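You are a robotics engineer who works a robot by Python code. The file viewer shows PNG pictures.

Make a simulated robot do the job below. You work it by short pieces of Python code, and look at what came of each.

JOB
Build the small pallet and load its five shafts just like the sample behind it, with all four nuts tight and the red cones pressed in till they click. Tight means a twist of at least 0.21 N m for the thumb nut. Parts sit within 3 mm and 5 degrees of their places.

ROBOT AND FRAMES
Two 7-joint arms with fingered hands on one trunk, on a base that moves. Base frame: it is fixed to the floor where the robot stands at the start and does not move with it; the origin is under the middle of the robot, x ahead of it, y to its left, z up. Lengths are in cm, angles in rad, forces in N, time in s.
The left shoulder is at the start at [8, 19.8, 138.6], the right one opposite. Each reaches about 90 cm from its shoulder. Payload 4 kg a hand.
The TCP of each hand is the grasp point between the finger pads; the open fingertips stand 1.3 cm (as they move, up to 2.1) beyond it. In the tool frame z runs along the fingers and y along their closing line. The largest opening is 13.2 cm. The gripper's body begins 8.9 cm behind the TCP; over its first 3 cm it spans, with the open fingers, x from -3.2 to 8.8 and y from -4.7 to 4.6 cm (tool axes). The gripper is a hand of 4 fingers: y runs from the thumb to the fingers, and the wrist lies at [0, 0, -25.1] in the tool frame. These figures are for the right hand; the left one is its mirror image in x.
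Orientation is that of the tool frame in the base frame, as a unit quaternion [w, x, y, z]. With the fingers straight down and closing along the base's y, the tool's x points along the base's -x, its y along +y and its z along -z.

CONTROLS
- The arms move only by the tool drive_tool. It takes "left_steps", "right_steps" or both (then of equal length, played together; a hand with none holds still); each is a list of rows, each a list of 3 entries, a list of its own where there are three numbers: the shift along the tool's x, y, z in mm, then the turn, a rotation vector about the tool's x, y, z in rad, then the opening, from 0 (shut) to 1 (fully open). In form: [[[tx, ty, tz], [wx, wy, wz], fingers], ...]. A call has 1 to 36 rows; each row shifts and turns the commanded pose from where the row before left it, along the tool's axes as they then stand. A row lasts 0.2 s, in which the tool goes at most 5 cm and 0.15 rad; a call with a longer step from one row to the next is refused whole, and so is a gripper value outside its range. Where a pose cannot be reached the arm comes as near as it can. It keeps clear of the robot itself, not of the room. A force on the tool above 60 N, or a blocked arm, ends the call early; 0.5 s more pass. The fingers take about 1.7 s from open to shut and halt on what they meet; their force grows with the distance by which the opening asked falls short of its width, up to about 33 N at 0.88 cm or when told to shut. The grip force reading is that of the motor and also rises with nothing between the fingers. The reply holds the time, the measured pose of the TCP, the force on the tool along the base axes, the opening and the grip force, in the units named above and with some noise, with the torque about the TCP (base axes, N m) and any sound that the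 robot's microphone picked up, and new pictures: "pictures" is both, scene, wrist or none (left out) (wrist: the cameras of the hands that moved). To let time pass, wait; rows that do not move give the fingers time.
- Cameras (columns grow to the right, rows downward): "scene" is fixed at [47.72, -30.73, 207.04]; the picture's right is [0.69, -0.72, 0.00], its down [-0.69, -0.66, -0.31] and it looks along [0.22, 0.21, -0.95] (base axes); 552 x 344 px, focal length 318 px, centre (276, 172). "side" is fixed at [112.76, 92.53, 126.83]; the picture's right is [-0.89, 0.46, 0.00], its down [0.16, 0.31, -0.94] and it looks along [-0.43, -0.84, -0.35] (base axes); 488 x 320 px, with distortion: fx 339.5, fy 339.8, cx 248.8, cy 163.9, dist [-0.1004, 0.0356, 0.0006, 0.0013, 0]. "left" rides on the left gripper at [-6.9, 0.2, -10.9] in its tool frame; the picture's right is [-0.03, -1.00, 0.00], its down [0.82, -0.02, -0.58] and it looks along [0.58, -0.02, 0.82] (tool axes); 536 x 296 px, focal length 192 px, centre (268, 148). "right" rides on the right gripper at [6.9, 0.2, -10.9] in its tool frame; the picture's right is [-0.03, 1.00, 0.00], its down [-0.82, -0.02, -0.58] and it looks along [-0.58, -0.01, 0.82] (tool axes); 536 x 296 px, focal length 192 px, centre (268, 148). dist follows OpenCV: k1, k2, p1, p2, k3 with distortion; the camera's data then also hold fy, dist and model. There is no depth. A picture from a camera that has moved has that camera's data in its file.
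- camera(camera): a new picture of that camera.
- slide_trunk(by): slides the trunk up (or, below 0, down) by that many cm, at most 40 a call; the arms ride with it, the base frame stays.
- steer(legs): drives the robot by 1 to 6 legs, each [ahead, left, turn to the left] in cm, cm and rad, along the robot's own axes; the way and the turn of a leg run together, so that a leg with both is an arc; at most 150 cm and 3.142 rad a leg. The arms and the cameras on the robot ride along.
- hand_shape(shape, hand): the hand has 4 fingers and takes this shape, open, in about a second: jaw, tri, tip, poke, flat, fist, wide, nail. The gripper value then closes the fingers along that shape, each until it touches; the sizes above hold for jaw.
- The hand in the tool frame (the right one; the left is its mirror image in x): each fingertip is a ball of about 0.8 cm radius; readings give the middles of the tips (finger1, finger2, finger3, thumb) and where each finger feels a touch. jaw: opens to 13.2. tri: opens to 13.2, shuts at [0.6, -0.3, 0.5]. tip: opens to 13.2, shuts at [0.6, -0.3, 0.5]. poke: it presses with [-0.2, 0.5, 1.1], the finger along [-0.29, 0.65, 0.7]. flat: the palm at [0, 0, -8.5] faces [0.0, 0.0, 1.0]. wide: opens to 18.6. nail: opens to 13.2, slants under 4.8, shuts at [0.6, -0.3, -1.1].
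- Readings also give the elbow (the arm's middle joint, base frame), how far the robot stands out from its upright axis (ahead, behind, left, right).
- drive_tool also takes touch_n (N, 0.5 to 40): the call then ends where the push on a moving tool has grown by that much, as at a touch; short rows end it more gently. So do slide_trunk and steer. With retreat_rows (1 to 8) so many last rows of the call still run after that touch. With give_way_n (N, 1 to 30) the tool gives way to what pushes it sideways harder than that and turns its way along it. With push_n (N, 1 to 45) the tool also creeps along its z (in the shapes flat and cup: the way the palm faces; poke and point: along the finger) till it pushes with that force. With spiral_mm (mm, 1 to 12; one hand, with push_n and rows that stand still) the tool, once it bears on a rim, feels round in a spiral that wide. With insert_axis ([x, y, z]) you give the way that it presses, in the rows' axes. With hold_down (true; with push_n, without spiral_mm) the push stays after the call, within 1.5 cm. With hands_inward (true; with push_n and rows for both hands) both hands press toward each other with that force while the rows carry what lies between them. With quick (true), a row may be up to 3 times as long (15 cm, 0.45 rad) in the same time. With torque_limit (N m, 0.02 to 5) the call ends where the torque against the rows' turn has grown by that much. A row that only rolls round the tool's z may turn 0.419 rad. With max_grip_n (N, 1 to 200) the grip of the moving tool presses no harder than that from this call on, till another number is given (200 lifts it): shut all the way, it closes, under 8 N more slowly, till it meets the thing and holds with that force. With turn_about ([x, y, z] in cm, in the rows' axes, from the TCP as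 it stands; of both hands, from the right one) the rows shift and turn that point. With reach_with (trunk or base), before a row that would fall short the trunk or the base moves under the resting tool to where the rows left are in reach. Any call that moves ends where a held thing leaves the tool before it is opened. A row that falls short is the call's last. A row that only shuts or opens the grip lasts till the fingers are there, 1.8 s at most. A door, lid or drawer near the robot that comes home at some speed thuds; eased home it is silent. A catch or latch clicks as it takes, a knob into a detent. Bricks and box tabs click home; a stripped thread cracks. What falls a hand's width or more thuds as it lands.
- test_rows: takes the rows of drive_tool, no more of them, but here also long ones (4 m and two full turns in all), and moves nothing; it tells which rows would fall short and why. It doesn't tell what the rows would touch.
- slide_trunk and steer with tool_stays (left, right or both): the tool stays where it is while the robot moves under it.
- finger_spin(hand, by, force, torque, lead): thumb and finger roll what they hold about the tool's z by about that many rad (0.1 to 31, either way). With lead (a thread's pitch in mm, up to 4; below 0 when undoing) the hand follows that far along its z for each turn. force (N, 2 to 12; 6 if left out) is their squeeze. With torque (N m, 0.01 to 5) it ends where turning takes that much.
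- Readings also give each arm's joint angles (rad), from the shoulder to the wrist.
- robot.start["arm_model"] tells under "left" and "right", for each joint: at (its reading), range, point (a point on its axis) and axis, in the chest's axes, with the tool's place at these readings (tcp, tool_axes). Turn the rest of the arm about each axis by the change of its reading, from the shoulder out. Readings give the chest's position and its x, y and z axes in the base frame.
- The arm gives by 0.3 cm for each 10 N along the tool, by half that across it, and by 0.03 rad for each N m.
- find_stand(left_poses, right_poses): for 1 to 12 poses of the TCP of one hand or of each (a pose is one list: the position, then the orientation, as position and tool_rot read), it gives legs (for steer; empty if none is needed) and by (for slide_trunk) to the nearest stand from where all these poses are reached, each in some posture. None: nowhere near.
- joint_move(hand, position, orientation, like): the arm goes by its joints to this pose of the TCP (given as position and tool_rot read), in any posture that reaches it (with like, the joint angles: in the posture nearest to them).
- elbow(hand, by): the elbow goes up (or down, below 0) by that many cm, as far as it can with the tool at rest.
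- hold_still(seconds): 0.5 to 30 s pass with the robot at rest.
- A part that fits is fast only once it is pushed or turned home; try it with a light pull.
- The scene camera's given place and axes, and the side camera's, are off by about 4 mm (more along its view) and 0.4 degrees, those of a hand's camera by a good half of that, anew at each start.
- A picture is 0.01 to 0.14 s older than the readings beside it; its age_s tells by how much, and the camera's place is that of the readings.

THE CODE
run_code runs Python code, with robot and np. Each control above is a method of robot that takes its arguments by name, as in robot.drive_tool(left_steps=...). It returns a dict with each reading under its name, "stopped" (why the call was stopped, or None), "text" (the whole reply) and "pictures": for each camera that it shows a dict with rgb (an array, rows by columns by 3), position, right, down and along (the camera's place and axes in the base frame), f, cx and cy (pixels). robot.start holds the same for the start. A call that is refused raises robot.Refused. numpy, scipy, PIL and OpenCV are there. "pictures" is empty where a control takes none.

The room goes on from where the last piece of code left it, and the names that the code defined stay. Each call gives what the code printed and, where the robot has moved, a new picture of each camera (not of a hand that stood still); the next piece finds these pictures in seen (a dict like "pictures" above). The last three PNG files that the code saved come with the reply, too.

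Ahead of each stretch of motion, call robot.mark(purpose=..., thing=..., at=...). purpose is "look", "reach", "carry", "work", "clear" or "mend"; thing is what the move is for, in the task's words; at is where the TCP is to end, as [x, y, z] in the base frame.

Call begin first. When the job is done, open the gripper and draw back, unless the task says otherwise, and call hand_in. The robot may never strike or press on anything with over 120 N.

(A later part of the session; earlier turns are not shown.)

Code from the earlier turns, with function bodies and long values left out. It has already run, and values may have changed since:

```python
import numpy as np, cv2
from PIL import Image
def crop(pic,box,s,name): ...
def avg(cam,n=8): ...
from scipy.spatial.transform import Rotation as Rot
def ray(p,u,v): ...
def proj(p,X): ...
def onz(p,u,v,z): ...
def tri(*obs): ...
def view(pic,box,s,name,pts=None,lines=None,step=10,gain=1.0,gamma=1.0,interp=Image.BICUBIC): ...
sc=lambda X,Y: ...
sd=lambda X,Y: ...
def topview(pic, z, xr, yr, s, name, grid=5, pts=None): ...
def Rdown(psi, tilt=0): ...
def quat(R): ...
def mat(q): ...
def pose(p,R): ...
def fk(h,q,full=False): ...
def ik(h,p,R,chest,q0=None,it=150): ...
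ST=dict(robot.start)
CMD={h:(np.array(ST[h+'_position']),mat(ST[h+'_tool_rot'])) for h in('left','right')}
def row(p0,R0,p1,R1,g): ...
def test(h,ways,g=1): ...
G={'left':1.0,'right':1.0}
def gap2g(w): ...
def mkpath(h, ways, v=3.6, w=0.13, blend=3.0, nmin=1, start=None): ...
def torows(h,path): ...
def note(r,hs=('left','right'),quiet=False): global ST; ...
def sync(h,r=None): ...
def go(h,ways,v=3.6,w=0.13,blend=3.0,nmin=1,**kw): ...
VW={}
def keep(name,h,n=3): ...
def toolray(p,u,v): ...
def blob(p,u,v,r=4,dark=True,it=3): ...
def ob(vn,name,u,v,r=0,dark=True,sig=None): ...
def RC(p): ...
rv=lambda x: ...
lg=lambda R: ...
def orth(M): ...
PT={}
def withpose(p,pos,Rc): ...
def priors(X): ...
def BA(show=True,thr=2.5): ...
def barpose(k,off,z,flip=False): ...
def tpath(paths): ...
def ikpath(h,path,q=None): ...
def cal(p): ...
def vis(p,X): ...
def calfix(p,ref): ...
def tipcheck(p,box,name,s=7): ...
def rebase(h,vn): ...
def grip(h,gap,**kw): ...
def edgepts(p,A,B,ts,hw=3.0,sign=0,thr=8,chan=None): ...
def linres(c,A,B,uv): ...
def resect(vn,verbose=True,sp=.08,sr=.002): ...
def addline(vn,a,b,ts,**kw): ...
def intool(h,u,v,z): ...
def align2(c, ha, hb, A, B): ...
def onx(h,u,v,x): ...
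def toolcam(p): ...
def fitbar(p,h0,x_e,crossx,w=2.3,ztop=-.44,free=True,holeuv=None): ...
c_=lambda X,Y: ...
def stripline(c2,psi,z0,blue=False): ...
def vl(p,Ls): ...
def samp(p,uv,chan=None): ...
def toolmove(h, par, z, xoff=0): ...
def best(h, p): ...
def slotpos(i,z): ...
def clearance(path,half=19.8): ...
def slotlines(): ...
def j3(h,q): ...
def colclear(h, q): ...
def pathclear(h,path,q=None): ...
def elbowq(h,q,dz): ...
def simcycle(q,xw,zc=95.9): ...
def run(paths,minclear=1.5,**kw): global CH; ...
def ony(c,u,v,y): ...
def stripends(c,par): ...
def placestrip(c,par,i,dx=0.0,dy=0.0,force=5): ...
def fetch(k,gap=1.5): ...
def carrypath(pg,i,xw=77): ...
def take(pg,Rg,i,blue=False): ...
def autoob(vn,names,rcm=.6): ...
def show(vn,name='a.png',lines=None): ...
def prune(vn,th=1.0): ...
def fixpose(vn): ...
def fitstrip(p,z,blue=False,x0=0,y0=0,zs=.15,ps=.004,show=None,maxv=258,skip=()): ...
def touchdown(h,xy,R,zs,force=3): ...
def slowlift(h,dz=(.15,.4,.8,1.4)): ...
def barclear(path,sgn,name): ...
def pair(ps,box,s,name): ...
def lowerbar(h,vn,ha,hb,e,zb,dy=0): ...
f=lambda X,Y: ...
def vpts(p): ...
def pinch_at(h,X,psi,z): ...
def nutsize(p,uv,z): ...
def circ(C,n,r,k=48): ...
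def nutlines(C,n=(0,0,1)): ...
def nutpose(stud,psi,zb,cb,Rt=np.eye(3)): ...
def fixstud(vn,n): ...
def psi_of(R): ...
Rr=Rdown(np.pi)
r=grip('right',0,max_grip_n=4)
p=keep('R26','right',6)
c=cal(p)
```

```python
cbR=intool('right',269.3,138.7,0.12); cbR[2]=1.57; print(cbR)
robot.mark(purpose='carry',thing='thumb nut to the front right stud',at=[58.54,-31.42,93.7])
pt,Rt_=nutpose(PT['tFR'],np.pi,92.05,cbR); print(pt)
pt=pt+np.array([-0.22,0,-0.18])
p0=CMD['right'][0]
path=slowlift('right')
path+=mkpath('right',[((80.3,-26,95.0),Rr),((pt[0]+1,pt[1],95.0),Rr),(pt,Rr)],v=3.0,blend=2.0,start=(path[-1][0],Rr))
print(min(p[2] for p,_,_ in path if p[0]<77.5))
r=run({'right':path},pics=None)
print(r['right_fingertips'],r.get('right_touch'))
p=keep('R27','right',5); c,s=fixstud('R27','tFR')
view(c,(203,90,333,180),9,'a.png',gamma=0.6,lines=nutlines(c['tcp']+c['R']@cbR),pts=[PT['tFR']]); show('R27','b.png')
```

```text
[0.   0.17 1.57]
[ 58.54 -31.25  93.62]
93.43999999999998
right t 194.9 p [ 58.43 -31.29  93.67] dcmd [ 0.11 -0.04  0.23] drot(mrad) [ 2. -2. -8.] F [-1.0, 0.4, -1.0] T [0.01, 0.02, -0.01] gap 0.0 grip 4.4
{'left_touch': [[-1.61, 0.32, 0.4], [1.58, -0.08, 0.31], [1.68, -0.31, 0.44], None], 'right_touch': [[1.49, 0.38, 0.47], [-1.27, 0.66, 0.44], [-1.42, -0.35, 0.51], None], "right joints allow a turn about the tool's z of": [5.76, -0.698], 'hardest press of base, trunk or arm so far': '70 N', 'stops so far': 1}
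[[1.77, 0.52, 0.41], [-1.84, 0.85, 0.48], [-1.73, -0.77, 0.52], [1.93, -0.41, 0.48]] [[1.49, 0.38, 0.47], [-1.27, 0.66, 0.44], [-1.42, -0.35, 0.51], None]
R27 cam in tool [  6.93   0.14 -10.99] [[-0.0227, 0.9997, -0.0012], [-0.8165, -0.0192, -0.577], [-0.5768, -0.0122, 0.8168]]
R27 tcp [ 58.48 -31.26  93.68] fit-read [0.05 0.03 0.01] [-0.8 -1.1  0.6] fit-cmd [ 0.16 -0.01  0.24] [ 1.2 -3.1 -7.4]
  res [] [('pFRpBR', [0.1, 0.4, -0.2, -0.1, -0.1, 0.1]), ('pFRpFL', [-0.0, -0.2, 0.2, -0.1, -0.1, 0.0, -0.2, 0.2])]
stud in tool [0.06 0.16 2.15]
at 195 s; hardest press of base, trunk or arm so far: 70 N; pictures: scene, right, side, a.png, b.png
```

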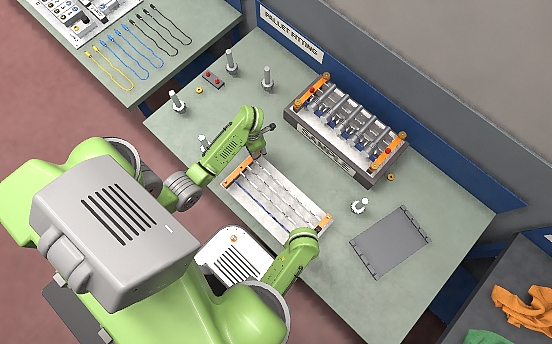

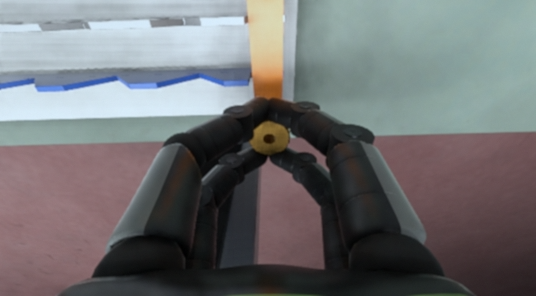

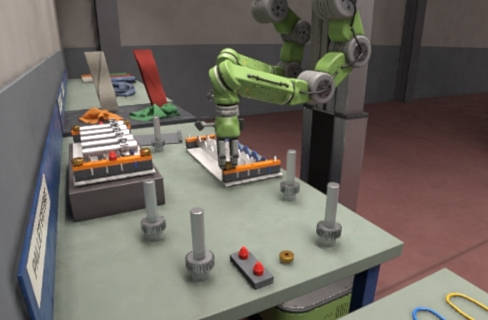

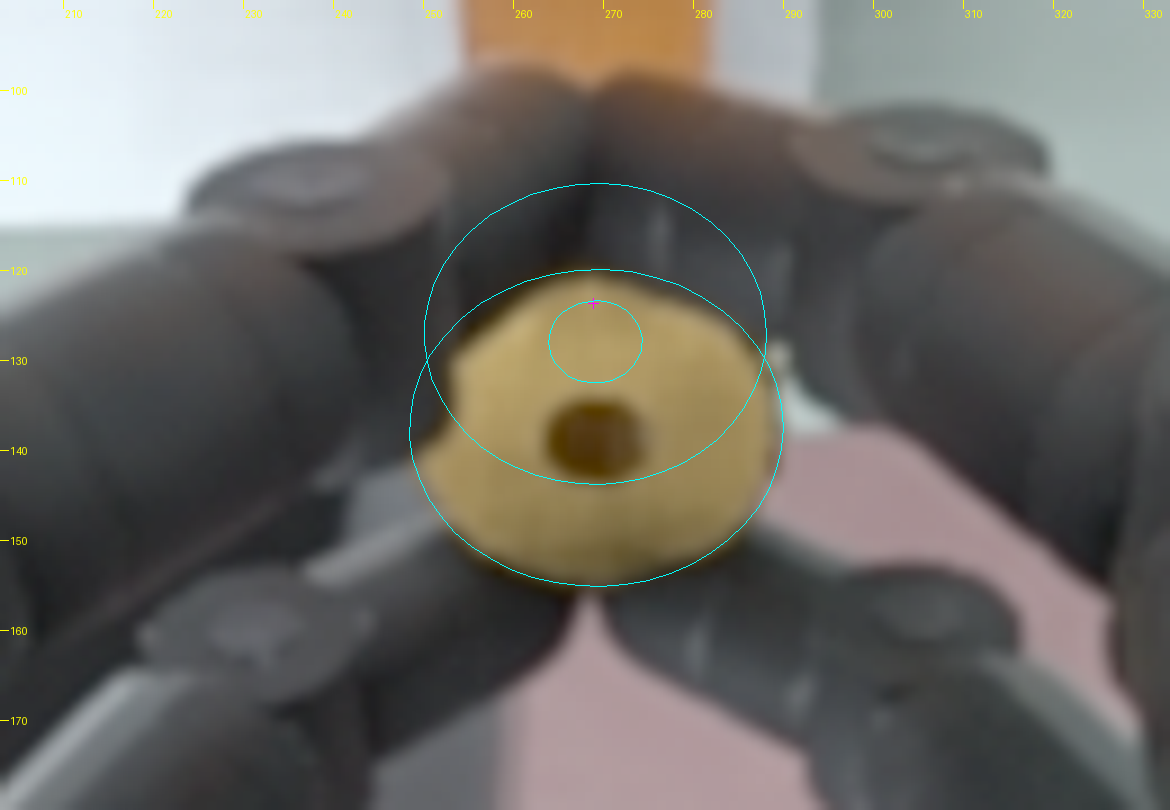

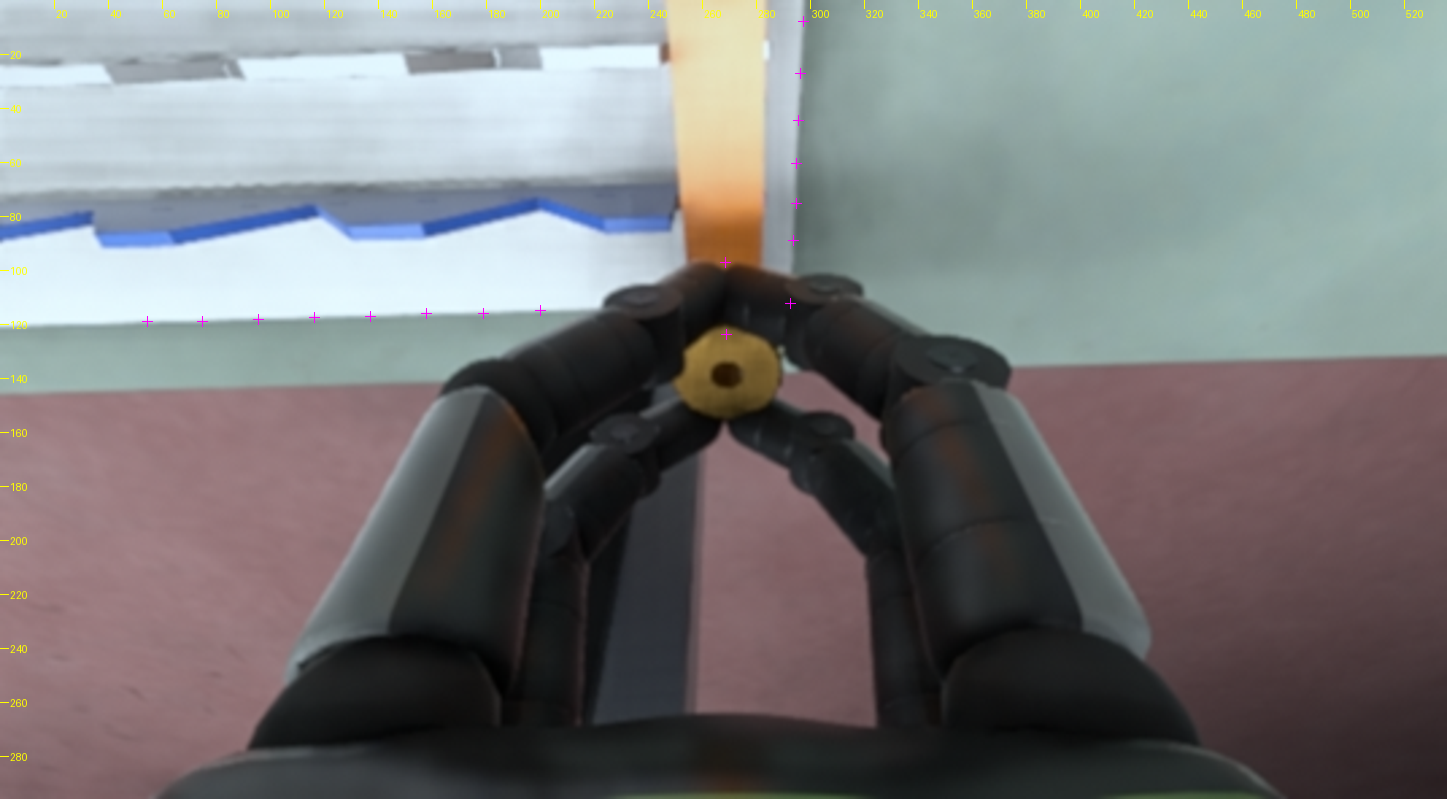

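```python
p0=CMD['right'][0].copy()
r=run({'right':[(p0+[0.06,0,-d],Rr,G['right']) for d in [.2,.4,.55,.7,.85,1.0,1.15,1.3,1.45,1.6,1.75,1.9]]},touch_n=3,check=False,pics=None)
print(r['right_fingertips'],r.get('right_touch'))
p=keep('R28','right',5); c,s=fixstud('R28','tFR')
view(c,(203,90,333,180),9,'a.png',gamma=0.6,lines=nutlines(c['tcp']+c['R']@cbR),pts=[PT['tFR']])
```

```text
right t 197.3 p [ 58.55 -31.11  92.37] dcmd [0.17 0.14 0.83] drot(mrad) [ 2. -0. -8.] F [2.1, 0.1, -1.0] T [0.02, 0.02, 0.01] gap 0.0 grip 4.2
STOPPED stopped in row 10 (right hand): the force on the tool changed by as much as was asked; the commanded pose now lies on the row's line, as far along as the tool got
{'left_touch': [[-1.53, 0.23, 0.4], [1.61, -0.06, 0.35], [1.59, -0.31, 0.41], None], 'right_touch': [[1.42, 0.45, 0.42], [-1.41, 0.65, 0.52], [-1.47, -0.43, 0.49], None], "right joints allow a turn about the tool's z of": [5.76, -0.698], 'hardest press of base, trunk or arm so far': '70 N', 'stops so far': 1, 'stopped in row 10 (right hand)': "the force on the tool changed by as much as was asked; the commanded pose now lies on the row's line, as far along as the tool got"}
[[1.8, 0.55, 0.59], [-1.84, 0.85, 0.48], [-1.73, -0.77, 0.52], [1.93, -0.41, 0.48]] [[1.42, 0.45, 0.42], [-1.41, 0.65, 0.52], [-1.47, -0.43, 0.49], None]
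R28 cam in tool [  6.79   0.26 -10.96] [[-0.0234, 0.9997, -0.0023], [-0.8153, -0.0204, -0.5787], [-0.5785, -0.0117, 0.8155]]
R28 tcp [ 58.59 -31.19  92.36] fit-read [ 0.04 -0.08 -0.01] [-1.6 -0.4  0.1] fit-cmd [ 0.04 -0.08 -0.01] [-1.6 -0.4  0.1]
  res [] [('pFRpBR', [-0.2, 0.2, 0.2, -0.1, -0.2, -0.0]), ('pFRpFL', [-0.4, 0.0, -0.1, -0.2, 0.1, -0.1, 0.0, 0.1])]
stud in tool [-0.04  0.22  0.83]
at 197 s; hardest press of base, trunk or arm so far: 70 N; pictures: scene, right, side, a.png
```

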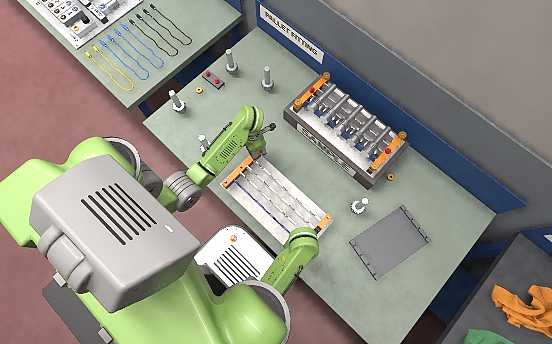

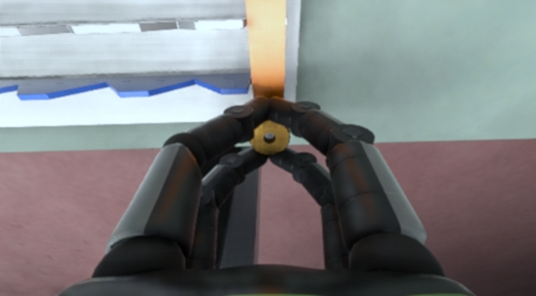

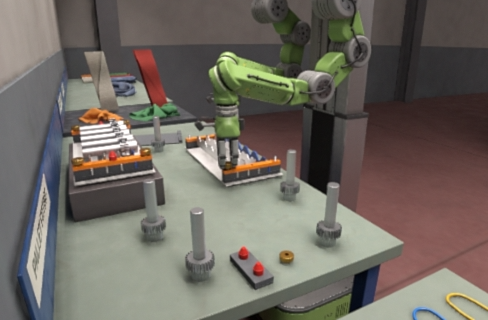

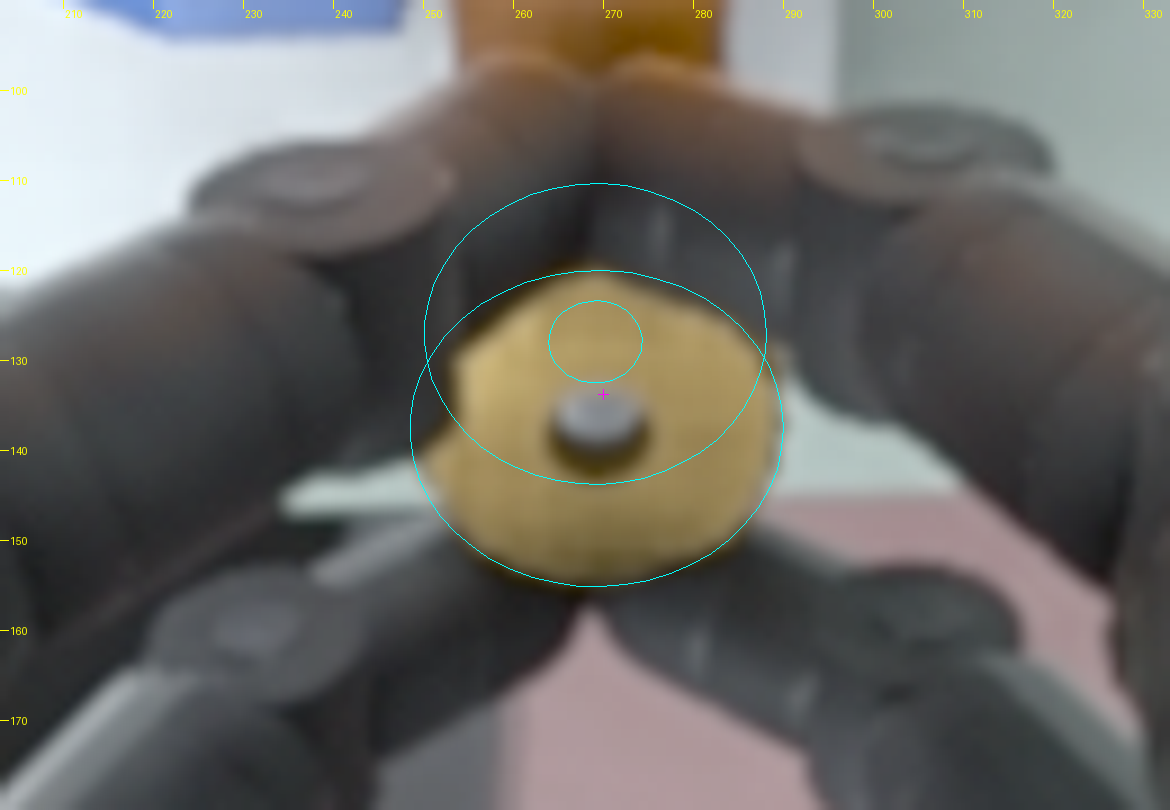

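```python
def turn(h,n,step=0.419,tl=0.25,push=3,mg=12,**kw):
    z0=ST[h+'_position'][2]; q0=ST[h+'_joint angles'][6]
    rows=[[[0,0,0],[0,0,step],G[h]] for i in range(n)]
    a={h+'_steps':rows,'torque_limit':tl,'max_grip_n':mg}
    if push: a['push_n']=push
    r=robot.drive_tool(**a,**kw); sync(h,r); note(r,[h])
    print('dz',round(r[h+'_position'][2]-z0,2),'turned',round(r[h+'_joint angles'][6]-q0,2),'psi',round(psi_of(CMD[h][1]),2),r[h+'_fingertips'])
    return r
robot.mark(purpose='work',thing='front right thumb nut: screw it down',at=[58.54,-31.42,91.6])
r=turn('right',13,step=0.418,mg=8)
print(r['text'])
p=keep('R29','right',5); c=cal(p)
view(c,(203,90,333,180),9,'a.png',gamma=0.6,lines=nutlines(c['tcp']+c['R']@cbR) if 'tcp' in c else None,pts=[PT['tFR']])
```

```text
right t 200.4 p [ 58.45 -31.26  92.13] dcmd [0. 0. 0.] drot(mrad) [0. 0. 0.] F [-0.4, -2.8, 2.5] T [-0.05, 0.0, -0.03] gap 0.0 grip 8.5
{'left_touch': [[-1.66, 0.3, 0.36], [1.59, -0.14, 0.26], [1.58, -0.34, 0.45], None], 'right_touch': [[1.6, 0.3, 0.5], [-1.5, 0.37, 0.54], [-1.44, -0.36, 0.43], None], "right joints allow a turn about the tool's z of": [0.175, -6.109], 'hardest press of base, trunk or arm so far': '70 N', 'stops so far': 1}
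dz -0.24 turned 5.05 psi -2.3 [[1.76, 0.55, 0.54], [-1.84, 0.64, 0.5], [-1.84, -0.57, 0.48], [1.94, -0.19, 0.53]]
clock: 200.4
left_position: [75.21, 5.89, 91.91]
left_tool_rot: [-0.007, 0.148, 0.989, -0.017]
left_ft_force: [-3.7, 1.6, 1.6]
left_torque: [0.0, -0.03, 0.01]
left_finger_gap: 0.0
left_grip_force: 12.3
left_shape: tip
left_fingertips: [[-1.77, 0.57, 0.44], [1.82, 0.05, 0.26], [1.8, -0.62, 0.47], [-1.94, -0.21, 0.27]]
left_touch: [[-1.66, 0.3, 0.36], [1.59, -0.14, 0.26], [1.58, -0.34, 0.45], -]
left_joint angles: [0.012, -0.438, 1.119, 1.145, 2.309, 2.337, -2.737]
left_elbow: [45.35, 6.26, 112.82]
right_position: [58.45, -31.26, 92.13]
right_tool_rot: [0.001, 0.913, 0.408, 0.002]
right_ft_force: [-0.4, -2.8, 2.5]
right_torque: [-0.05, 0.0, -0.03]
right_finger_gap: 0.0
right_grip_force: 8.5
right_shape: tip
right_fingertips: [[1.76, 0.55, 0.54], [-1.84, 0.64, 0.5], [-1.84, -0.57, 0.48], [1.94, -0.19, 0.53]]
right_touch: [[1.6, 0.3, 0.5], [-1.5, 0.37, 0.54], [-1.44, -0.36, 0.43], -]
right_joint angles: [-0.105, -0.374, -0.021, 2.45, 1.883, 2.82, 2.721]
right_elbow: [29.99, -34.19, 106.49]
right joints allow a turn about the tool's z of: [0.175, -6.109]
trunk travel left (down, up): [-79.8, 4.2]
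robot x, y, heading: [30.91, -13.78, 0.003]
stands out: [53.9, 27.5, 27.5, 27.5]
chest position: [30.91, -13.59, 138.73]
chest axes: [[1.0, 0.0011, -0.0004], [-0.0011, 1.0, 0.0001], [0.0004, -0.0001, 1.0]]
hardest press of base, trunk or arm so far: 70 N
stops so far: 1
R29 cam in tool [  6.84   0.24 -10.9 ] [[-0.0262, 0.9997, -0.0021], [-0.8167, -0.0226, -0.5766], [-0.5765, -0.0134, 0.817]]
at 200 s; hardest press of base, trunk or arm so far: 70 N; pictures: scene, right, side, a.png
```

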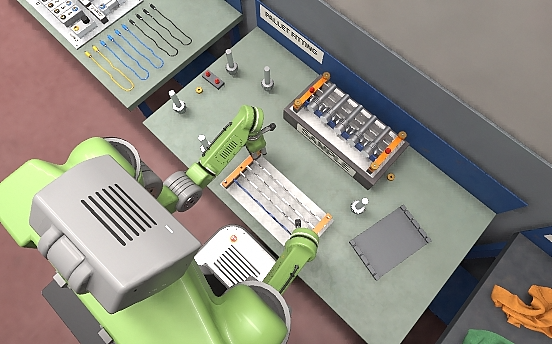

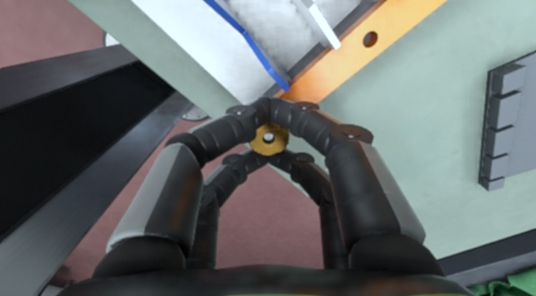

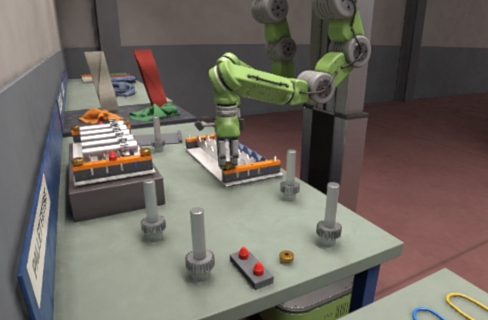

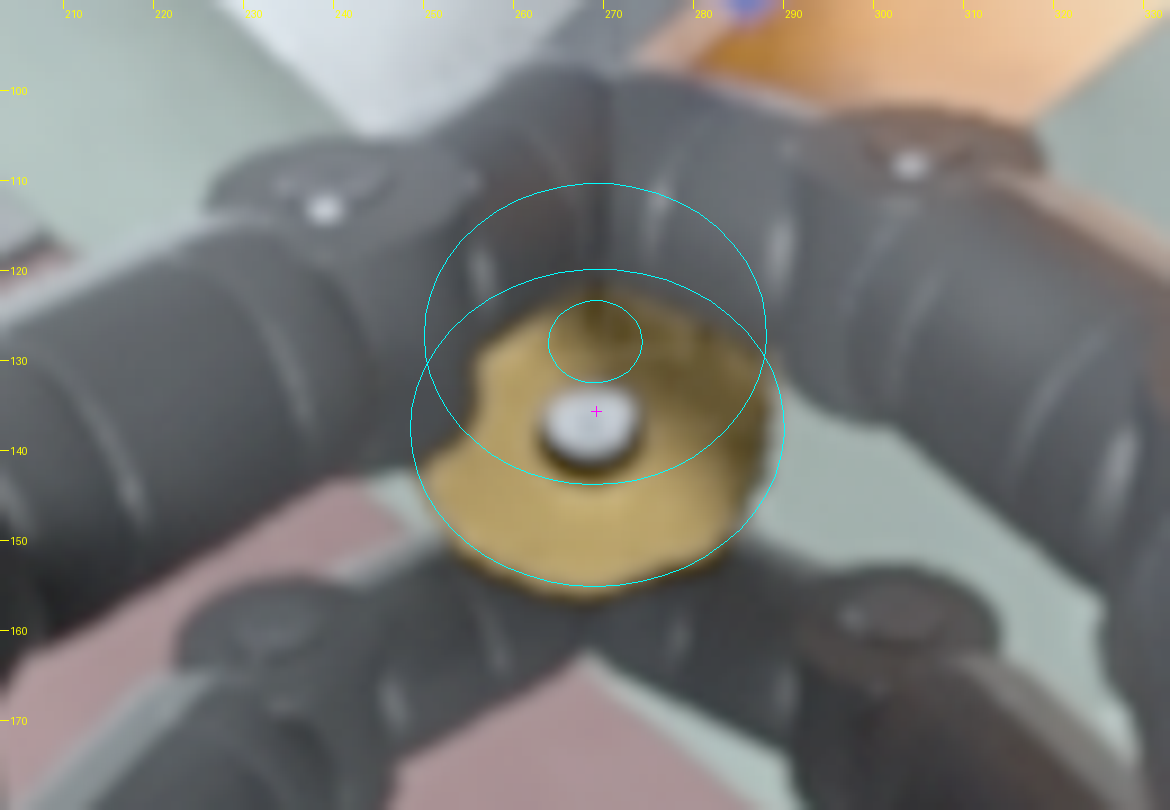

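```python
CH=np.array(ST['chest position'])
for h in ['left','right']:
    print(h,colclear(h,np.array(ST[h+'_joint angles'])))
print([j['range'] for j in robot.start['arm_model']['right']['joints']] if 'joints' in robot.start['arm_model']['right'] else robot.start['arm_model']['right'])
print(robot.test_rows(right_steps=[[[0,0,0],[0,0,-.418],.08]]*13,left_steps=[[[0,0,0],[0,0,-.418],.08]]*13)['text'])
```

```text
left 3.653021675809693
right 4.856801944505115
{'at': [-0.17837, -0.54891, 1.62787, 0.97686, 1.86454, 2.84157, 0.47211], 'range': [[-1.8675, 1.8675], [-1.15192, 2.16421], [-0.45379, 1.65806], [0.03491, 2.56563], [-2.86234, 2.86234], [-2.86234, 2.86234], [-3.00197, 3.00197]], 'point': [[7.83, -19.77, 10.03], [7.84, -19.76, 0.02], [-0.77, -21.32, -14.32], [15.48, -18.39, -19.05], [25.63, -16.56, -17.67], [43.68, -13.3, -7.98], [43.69, -13.3, -14.98]], 'axis': [[0.0012, 0.0001, -1.0], [0.1775, -0.9841, 0.0001], [0.1775, -0.9841, 0.0001], [0.1775, -0.9841, 0.0001], [0.87, 0.157, 0.4673], [0.7719, 0.3938, -0.4991], [0.0013, 0.0003, -1.0]], 'slides': [False, False, False, False, False, False, False], 'tcp': [43.72, -13.29, -33.11], 'tool_axes': [[-1.0, 0.0002, -0.0013], [0.0002, 1.0, 0.0003], [0.0013, 0.0003, -1.0]]}
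every row is in reach
left fingertips at the last pose, as now bent (base frame): [[76.5, 4.4, 91.5], [74.6, 7.5, 91.6], [74.0, 7.2, 91.3], [75.9, 3.9, 91.6]]
right fingertips at the last pose, as now bent (base frame): [[60.3, -31.7, 91.6], [56.7, -31.8, 91.6], [56.7, -30.6, 91.6], [60.5, -31.0, 91.6]]
at 200 s; hardest press of base, trunk or arm so far: 70 N; pictures: scene, side
```

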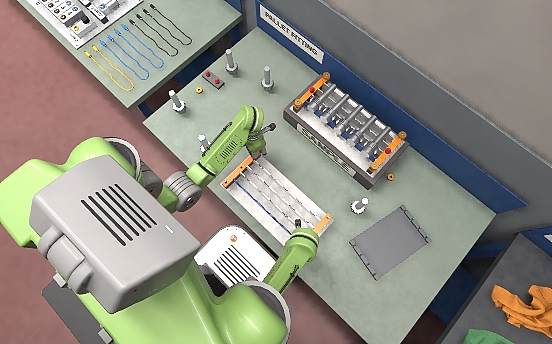

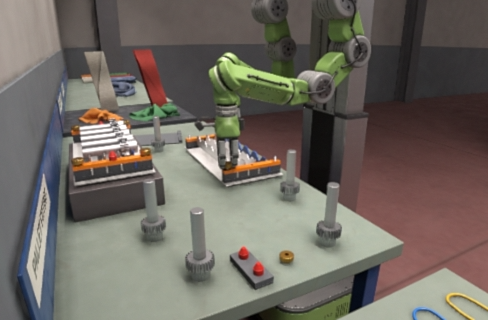

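```python
rebase('left','L22')
def windback(hs,n=13,gap=1.2,tg=None,step=0.418,**kw):
    paths={}
    for h in hs:
        p,R=CMD[h]; g=gap2g(gap); path=[(p,R,g)]
        if tg and h in tg:
            p=np.array(tg[h],float); R=Rdown(psi_of(R)); path.append((p,R,g))
        elif tg: path.append((p,R,g))
        for i in range(n):
            R=R@Rot.from_euler('z',-step).as_matrix(); path.append((p,R,g))
        paths[h]=path
    return run(paths,check=False,pics=None,**kw)
robot.mark(purpose='work',thing='thumb nuts: take a new turn',at=[75.19,5.69,91.92])
r=windback(['left','right'],tg={'left':(75.19,5.69,91.92),'right':(58.5,-31.38,92.12)})
for h in ['left','right']: print(r[h+'_joint angles'],r[h+'_fingertips'],r.get(h+'_touch'),colclear(h,np.array(ST[h+'_joint angles'])))
pl=keep('L23','left',5); pr=keep('R30','right',5)
view(cal(pl),(193,80,343,190),8,'a.png',gamma=0.6,lines=nutlines(np.r_[PT['tBL'][:2],90.3]),pts=[PT['tBL']])
view(cal(pr),(193,80,343,190),8,'b.png',gamma=0.6,lines=nutlines(np.r_[PT['tFR'][:2],90.6]),pts=[PT['tFR']])
```

```text
left t 204.9 p [75.13  5.66 91.92] dcmd [-0.06 -0.03  0.  ] drot(mrad) [-2.  1.  5.] F [0.4, 0.0, 0.0] T [0.0, 0.03, 0.03] gap 1.1 grip 0.1
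right t 204.9 p [ 58.54 -31.36  92.07] dcmd [ 0.04  0.02 -0.05] drot(mrad) [2. 6. 5.] F [-0.1, -0.3, 0.2] T [0.0, -0.02, -0.01] gap 1.14 grip 0.0
{"left joints allow a turn about the tool's z of": [5.76, -0.698], "right joints allow a turn about the tool's z of": [5.76, -0.698], 'hardest press of base, trunk or arm so far': '70 N', 'stops so far': 1}
[-0.016, -0.002, 0.234, 1.812, 1.906, 2.796, 2.349] [[-1.81, 1.39, 0.53], [1.8, 1.49, 0.49], [1.84, -1.39, 0.52], [-1.78, -1.4, 0.64]] None 10.41177431287418
[-0.096, -0.962, 0.937, 1.874, 2.26, 2.361, -2.351] [[1.81, 1.45, 0.55], [-1.79, 1.42, 0.43], [-1.79, -1.38, 0.64], [1.8, -1.39, 0.48]] None 3.256188047400978
L23 cam in tool [ -6.88   0.29 -10.85] [[-0.0257, -0.9996, 0.0006], [0.815, -0.0215, -0.579], [0.5788, -0.0144, 0.8153]]
R30 cam in tool [  6.92   0.18 -10.92] [[-0.0269, 0.9996, -0.0001], [-0.8154, -0.0219, -0.5785], [-0.5782, -0.0154, 0.8157]]
at 205 s; hardest press of base, trunk or arm so far: 70 N; pictures: scene, right, left, side, a.png, b.png
```

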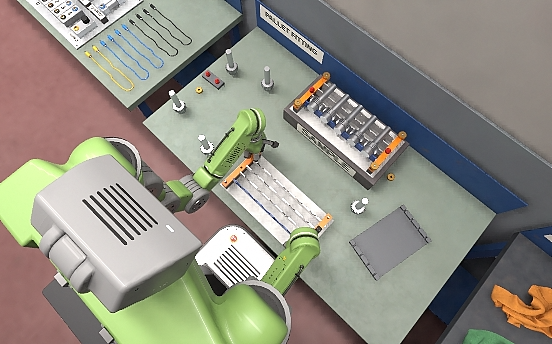

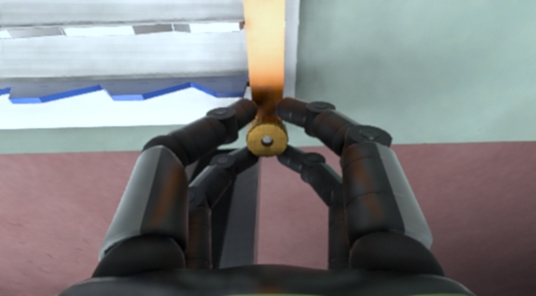

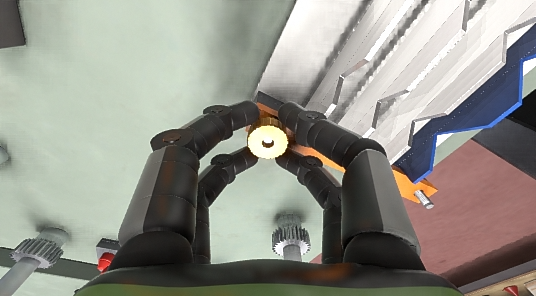

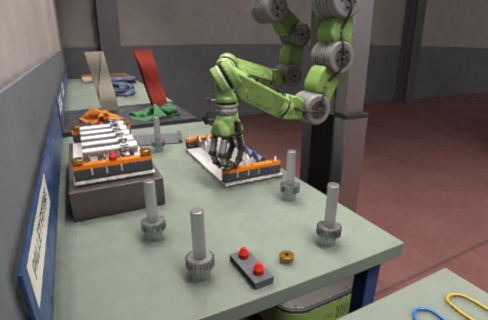

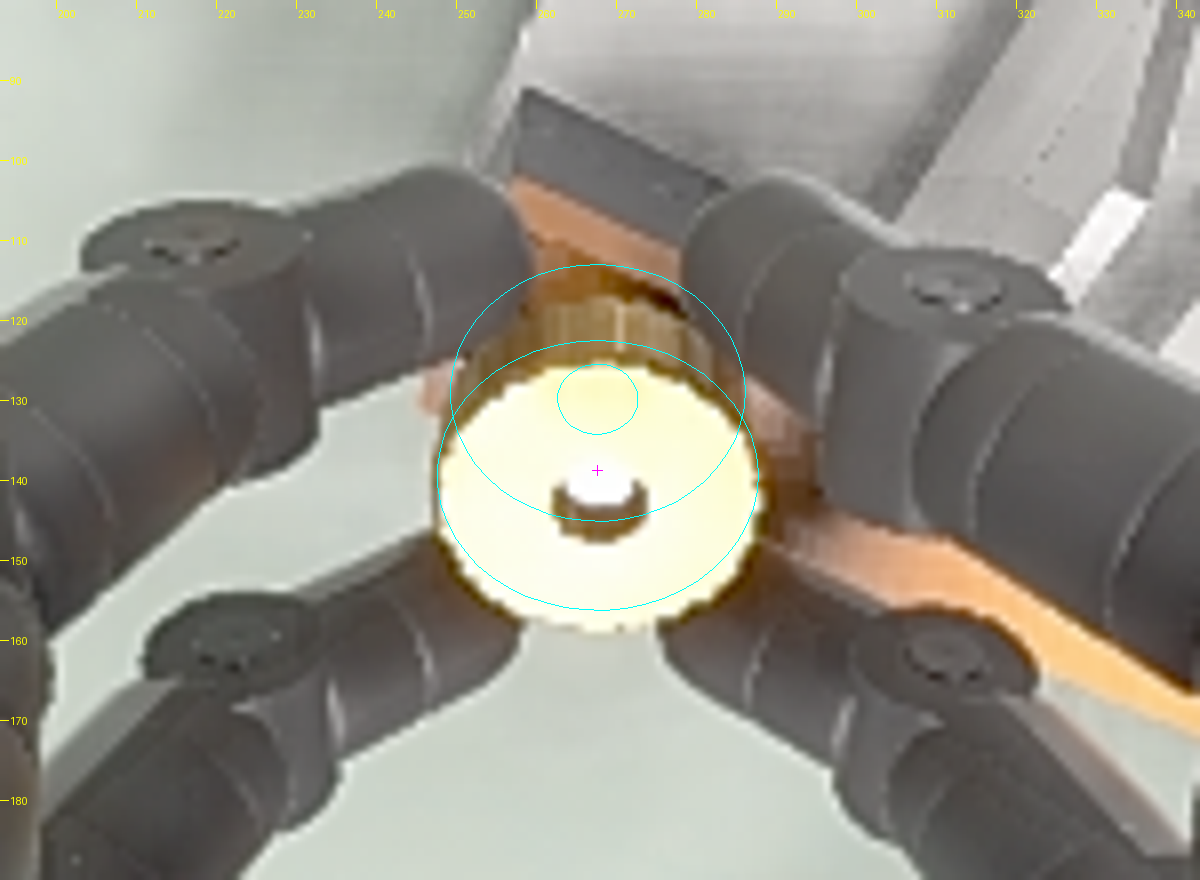

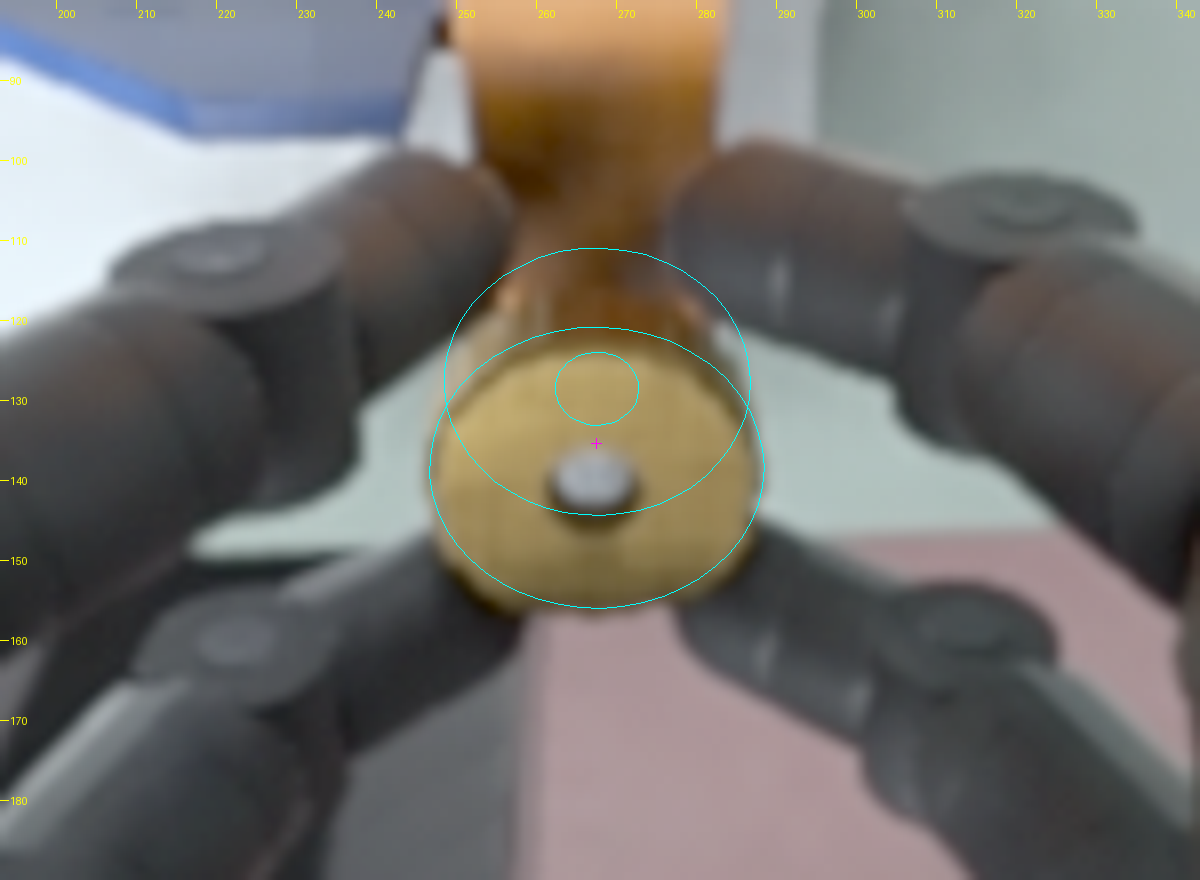

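```python
def turn2(hs,n,step=0.418,tl=0.25,push=3,mg=10,close=True,**kw):
    if close:
        r=run({h:[(CMD[h][0],CMD[h][1],0.0)] for h in hs},check=False,pics=None,max_grip_n=mg,quiet=True)
        for h in hs: print(h,'closed',r[h+'_position'],r[h+'_ft_force'],r[h+'_fingertips'],r[h+'_grip_force'])
    z0={h:ST[h+'_position'][2] for h in hs}; R0={h:mat(ST[h+'_tool_rot']) for h in hs}
    a={h+'_steps':[[[0,0,0],[0,0,step],G[h]] for i in range(n)] for h in hs}; a.update(torque_limit=tl,max_grip_n=mg)
    if push: a['push_n']=push
    r=robot.drive_tool(**a,**kw)
    for h in hs: sync(h,r)
    note(r,hs)
    for h in hs:
        print(h,'dz',round(r[h+'_position'][2]-z0[h],2),'turned',round((psi_of(R0[h])-psi_of(CMD[h][1]))%(2*np.pi),2),'psi',round(psi_of(CMD[h][1]),2),r[h+'_fingertips'],r[h+'_joint angles'])
    return r
robot.mark(purpose='work',thing='thumb nuts: screw them down',at=[75.19,5.69,91.7])
r=turn2(['left','right'],13)
pl=keep('L24','left',5); pr=keep('R31','right',5)
pair([pl,pr],(213,90,323,180),6.5,'a.png')
```

```text
left closed [75.17, 5.7, 91.94] [0.5, -0.2, 0.7] [[-1.83, 1.0, 0.51], [1.86, 0.72, 0.62], [1.75, -1.01, 0.51], [-1.73, -1.2, 0.57]] 9.3
right closed [58.49, -31.45, 91.83] [-0.6, 1.2, 0.3] [[1.81, 0.59, 0.54], [-1.81, 0.74, 0.55], [-1.83, -0.82, 0.54], [1.91, -0.85, 0.49]] 9.9
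left t 208.9 p [75.14  5.8  91.58] dcmd [0. 0. 0.] drot(mrad) [0. 0. 0.] F [0.0, 1.8, 2.9] T [-0.03, -0.06, 0.03] gap 0.15 grip 10.6
right t 208.9 p [ 58.48 -31.44  91.72] dcmd [0. 0. 0.] drot(mrad) [0. 0. 0.] F [-2.7, -0.7, 2.5] T [0.03, 0.03, 0.03] gap 0.0 grip 9.9
{'left_touch': [[-1.4, 0.42, 0.42], [1.29, 0.06, 0.2], [1.37, -0.32, 0.26], [-1.39, -0.24, 0.2]], 'right_touch': [[1.4, 0.21, 0.31], [-1.34, 0.21, 0.26], [-1.4, -0.24, 0.31], [1.54, -0.03, 0.3]], "left joints allow a turn about the tool's z of": [0.349, -6.109], "right joints allow a turn about the tool's z of": [0.175, -6.109], 'hardest press of base, trunk or arm so far': '70 N', 'stops so far': 1}
left dz -0.36 turned 5.44 psi -0.3 [[-1.75, 0.48, 0.34], [1.84, 0.24, 0.18], [1.79, -0.4, 0.28], [-2.01, -0.43, 0.27]] [-0.016, -0.466, 1.136, 1.147, 2.306, 2.29, -2.693]
right dz -0.11 turned 5.43 psi -2.3 [[1.78, 0.32, 0.31], [-1.74, 0.43, 0.27], [-1.8, -0.24, 0.38], [1.92, -0.22, 0.29]] [-0.093, -0.374, -0.016, 2.433, 1.906, 2.803, 2.726]
L24 cam in tool [ -7.05   0.19 -10.9 ] [[-0.0263, -0.9997, 0.0008], [0.816, -0.022, -0.5775], [0.5773, -0.0145, 0.8163]]
R31 cam in tool [  6.87   0.15 -10.85] [[-0.0244, 0.9997, 0.0003], [-0.8164, -0.0197, -0.5773], [-0.5771, -0.0143, 0.8166]]
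at 209 s; hardest press of base, trunk or arm so far: 70 N; pictures: scene, right, left, side, a.png
```

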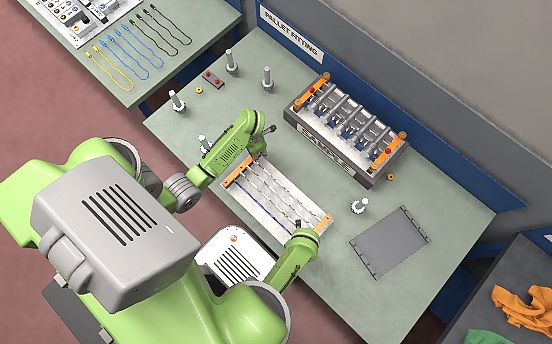

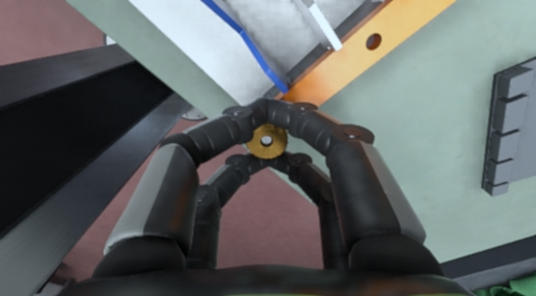

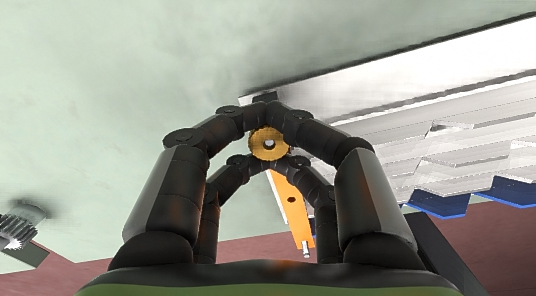

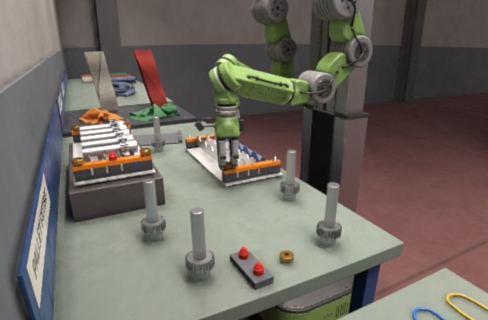

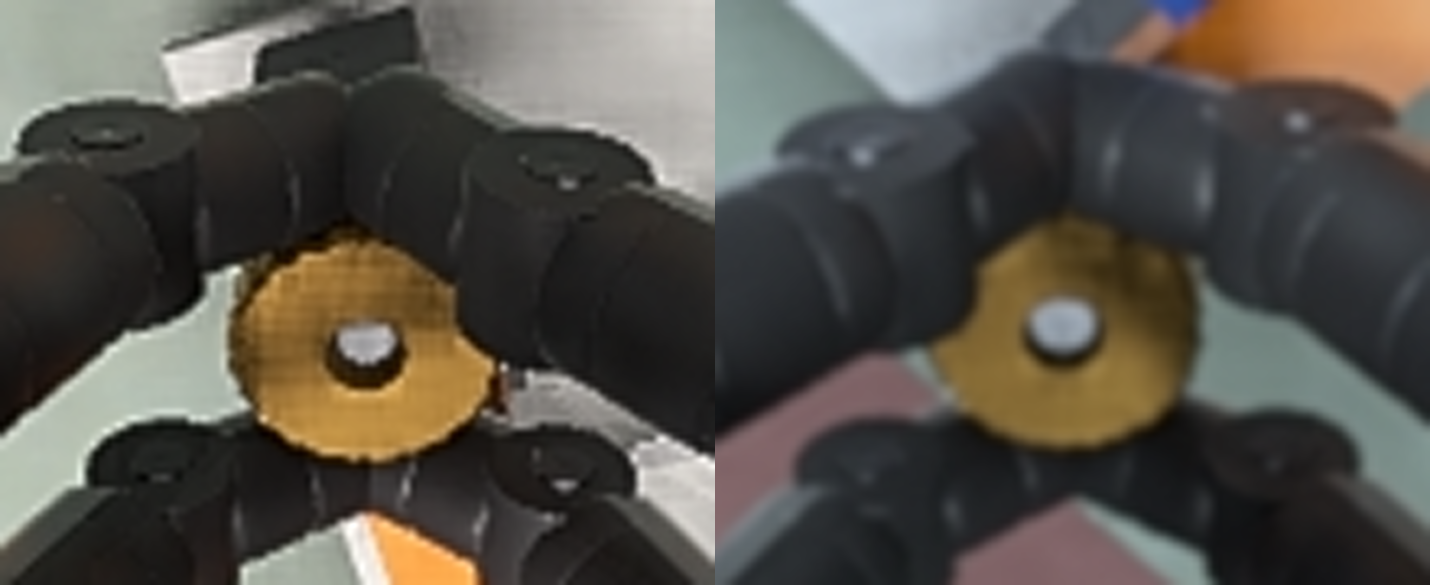

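```python
a=np.hstack([cv2.resize(VW[v]['rgb'][126:156,253:285],None,fx=22,fy=22,interpolation=cv2.INTER_CUBIC) for v in ['L22','L24']])
b=np.hstack([cv2.resize(VW[v]['rgb'][126:156,251:283],None,fx=22,fy=22,interpolation=cv2.INTER_CUBIC) for v in ['R29','R31']])
Image.fromarray(np.vstack([a,b])).save('a.png')
def studdepth(vn,box=(255,128,283,152)):
    im=VW[vn]['rgb'][box[1]:box[3],box[0]:box[2]].astype(float)
    br=im[...,2]/(im[...,0]+1); m=(br>0.8)&(im.sum(2)>0.6*im.sum(2)[br>0.8].max())
    vv,uu=np.nonzero(m); return m.sum(),round(uu.mean()+box[0]+.5,2),round(vv.mean()+box[1]+.5,2),vv.min()+box[1],vv.max()+box[1]+1
for v in ['L22','L24','R28','R29','R30','R31']: print(v,studdepth(v),VW[v]['tcp'])
```

```text
L22 (np.int64(35), np.float64(270.64), np.float64(140.33), np.int64(138), np.int64(143)) [75.2   5.89 91.94]
L24 (np.int64(42), np.float64(269.48), np.float64(142.74), np.int64(140), np.int64(146)) [75.14  5.8  91.58]
R28 (np.int64(32), np.float64(269.41), np.float64(135.88), np.int64(133), np.int64(138)) [ 58.55 -31.11  92.37]
R29 (np.int64(52), np.float64(268.58), np.float64(136.46), np.int64(133), np.int64(140)) [ 58.45 -31.26  92.13]
R30 (np.int64(42), np.float64(267.12), np.float64(139.71), np.int64(136), np.int64(143)) [ 58.54 -31.36  92.07]
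R31 (np.int64(63), np.float64(266.55), np.float64(139.74), np.int64(136), np.int64(144)) [ 58.48 -31.44  91.72]
at 209 s; hardest press of base, trunk or arm so far: 70 N; pictures: a.png
```

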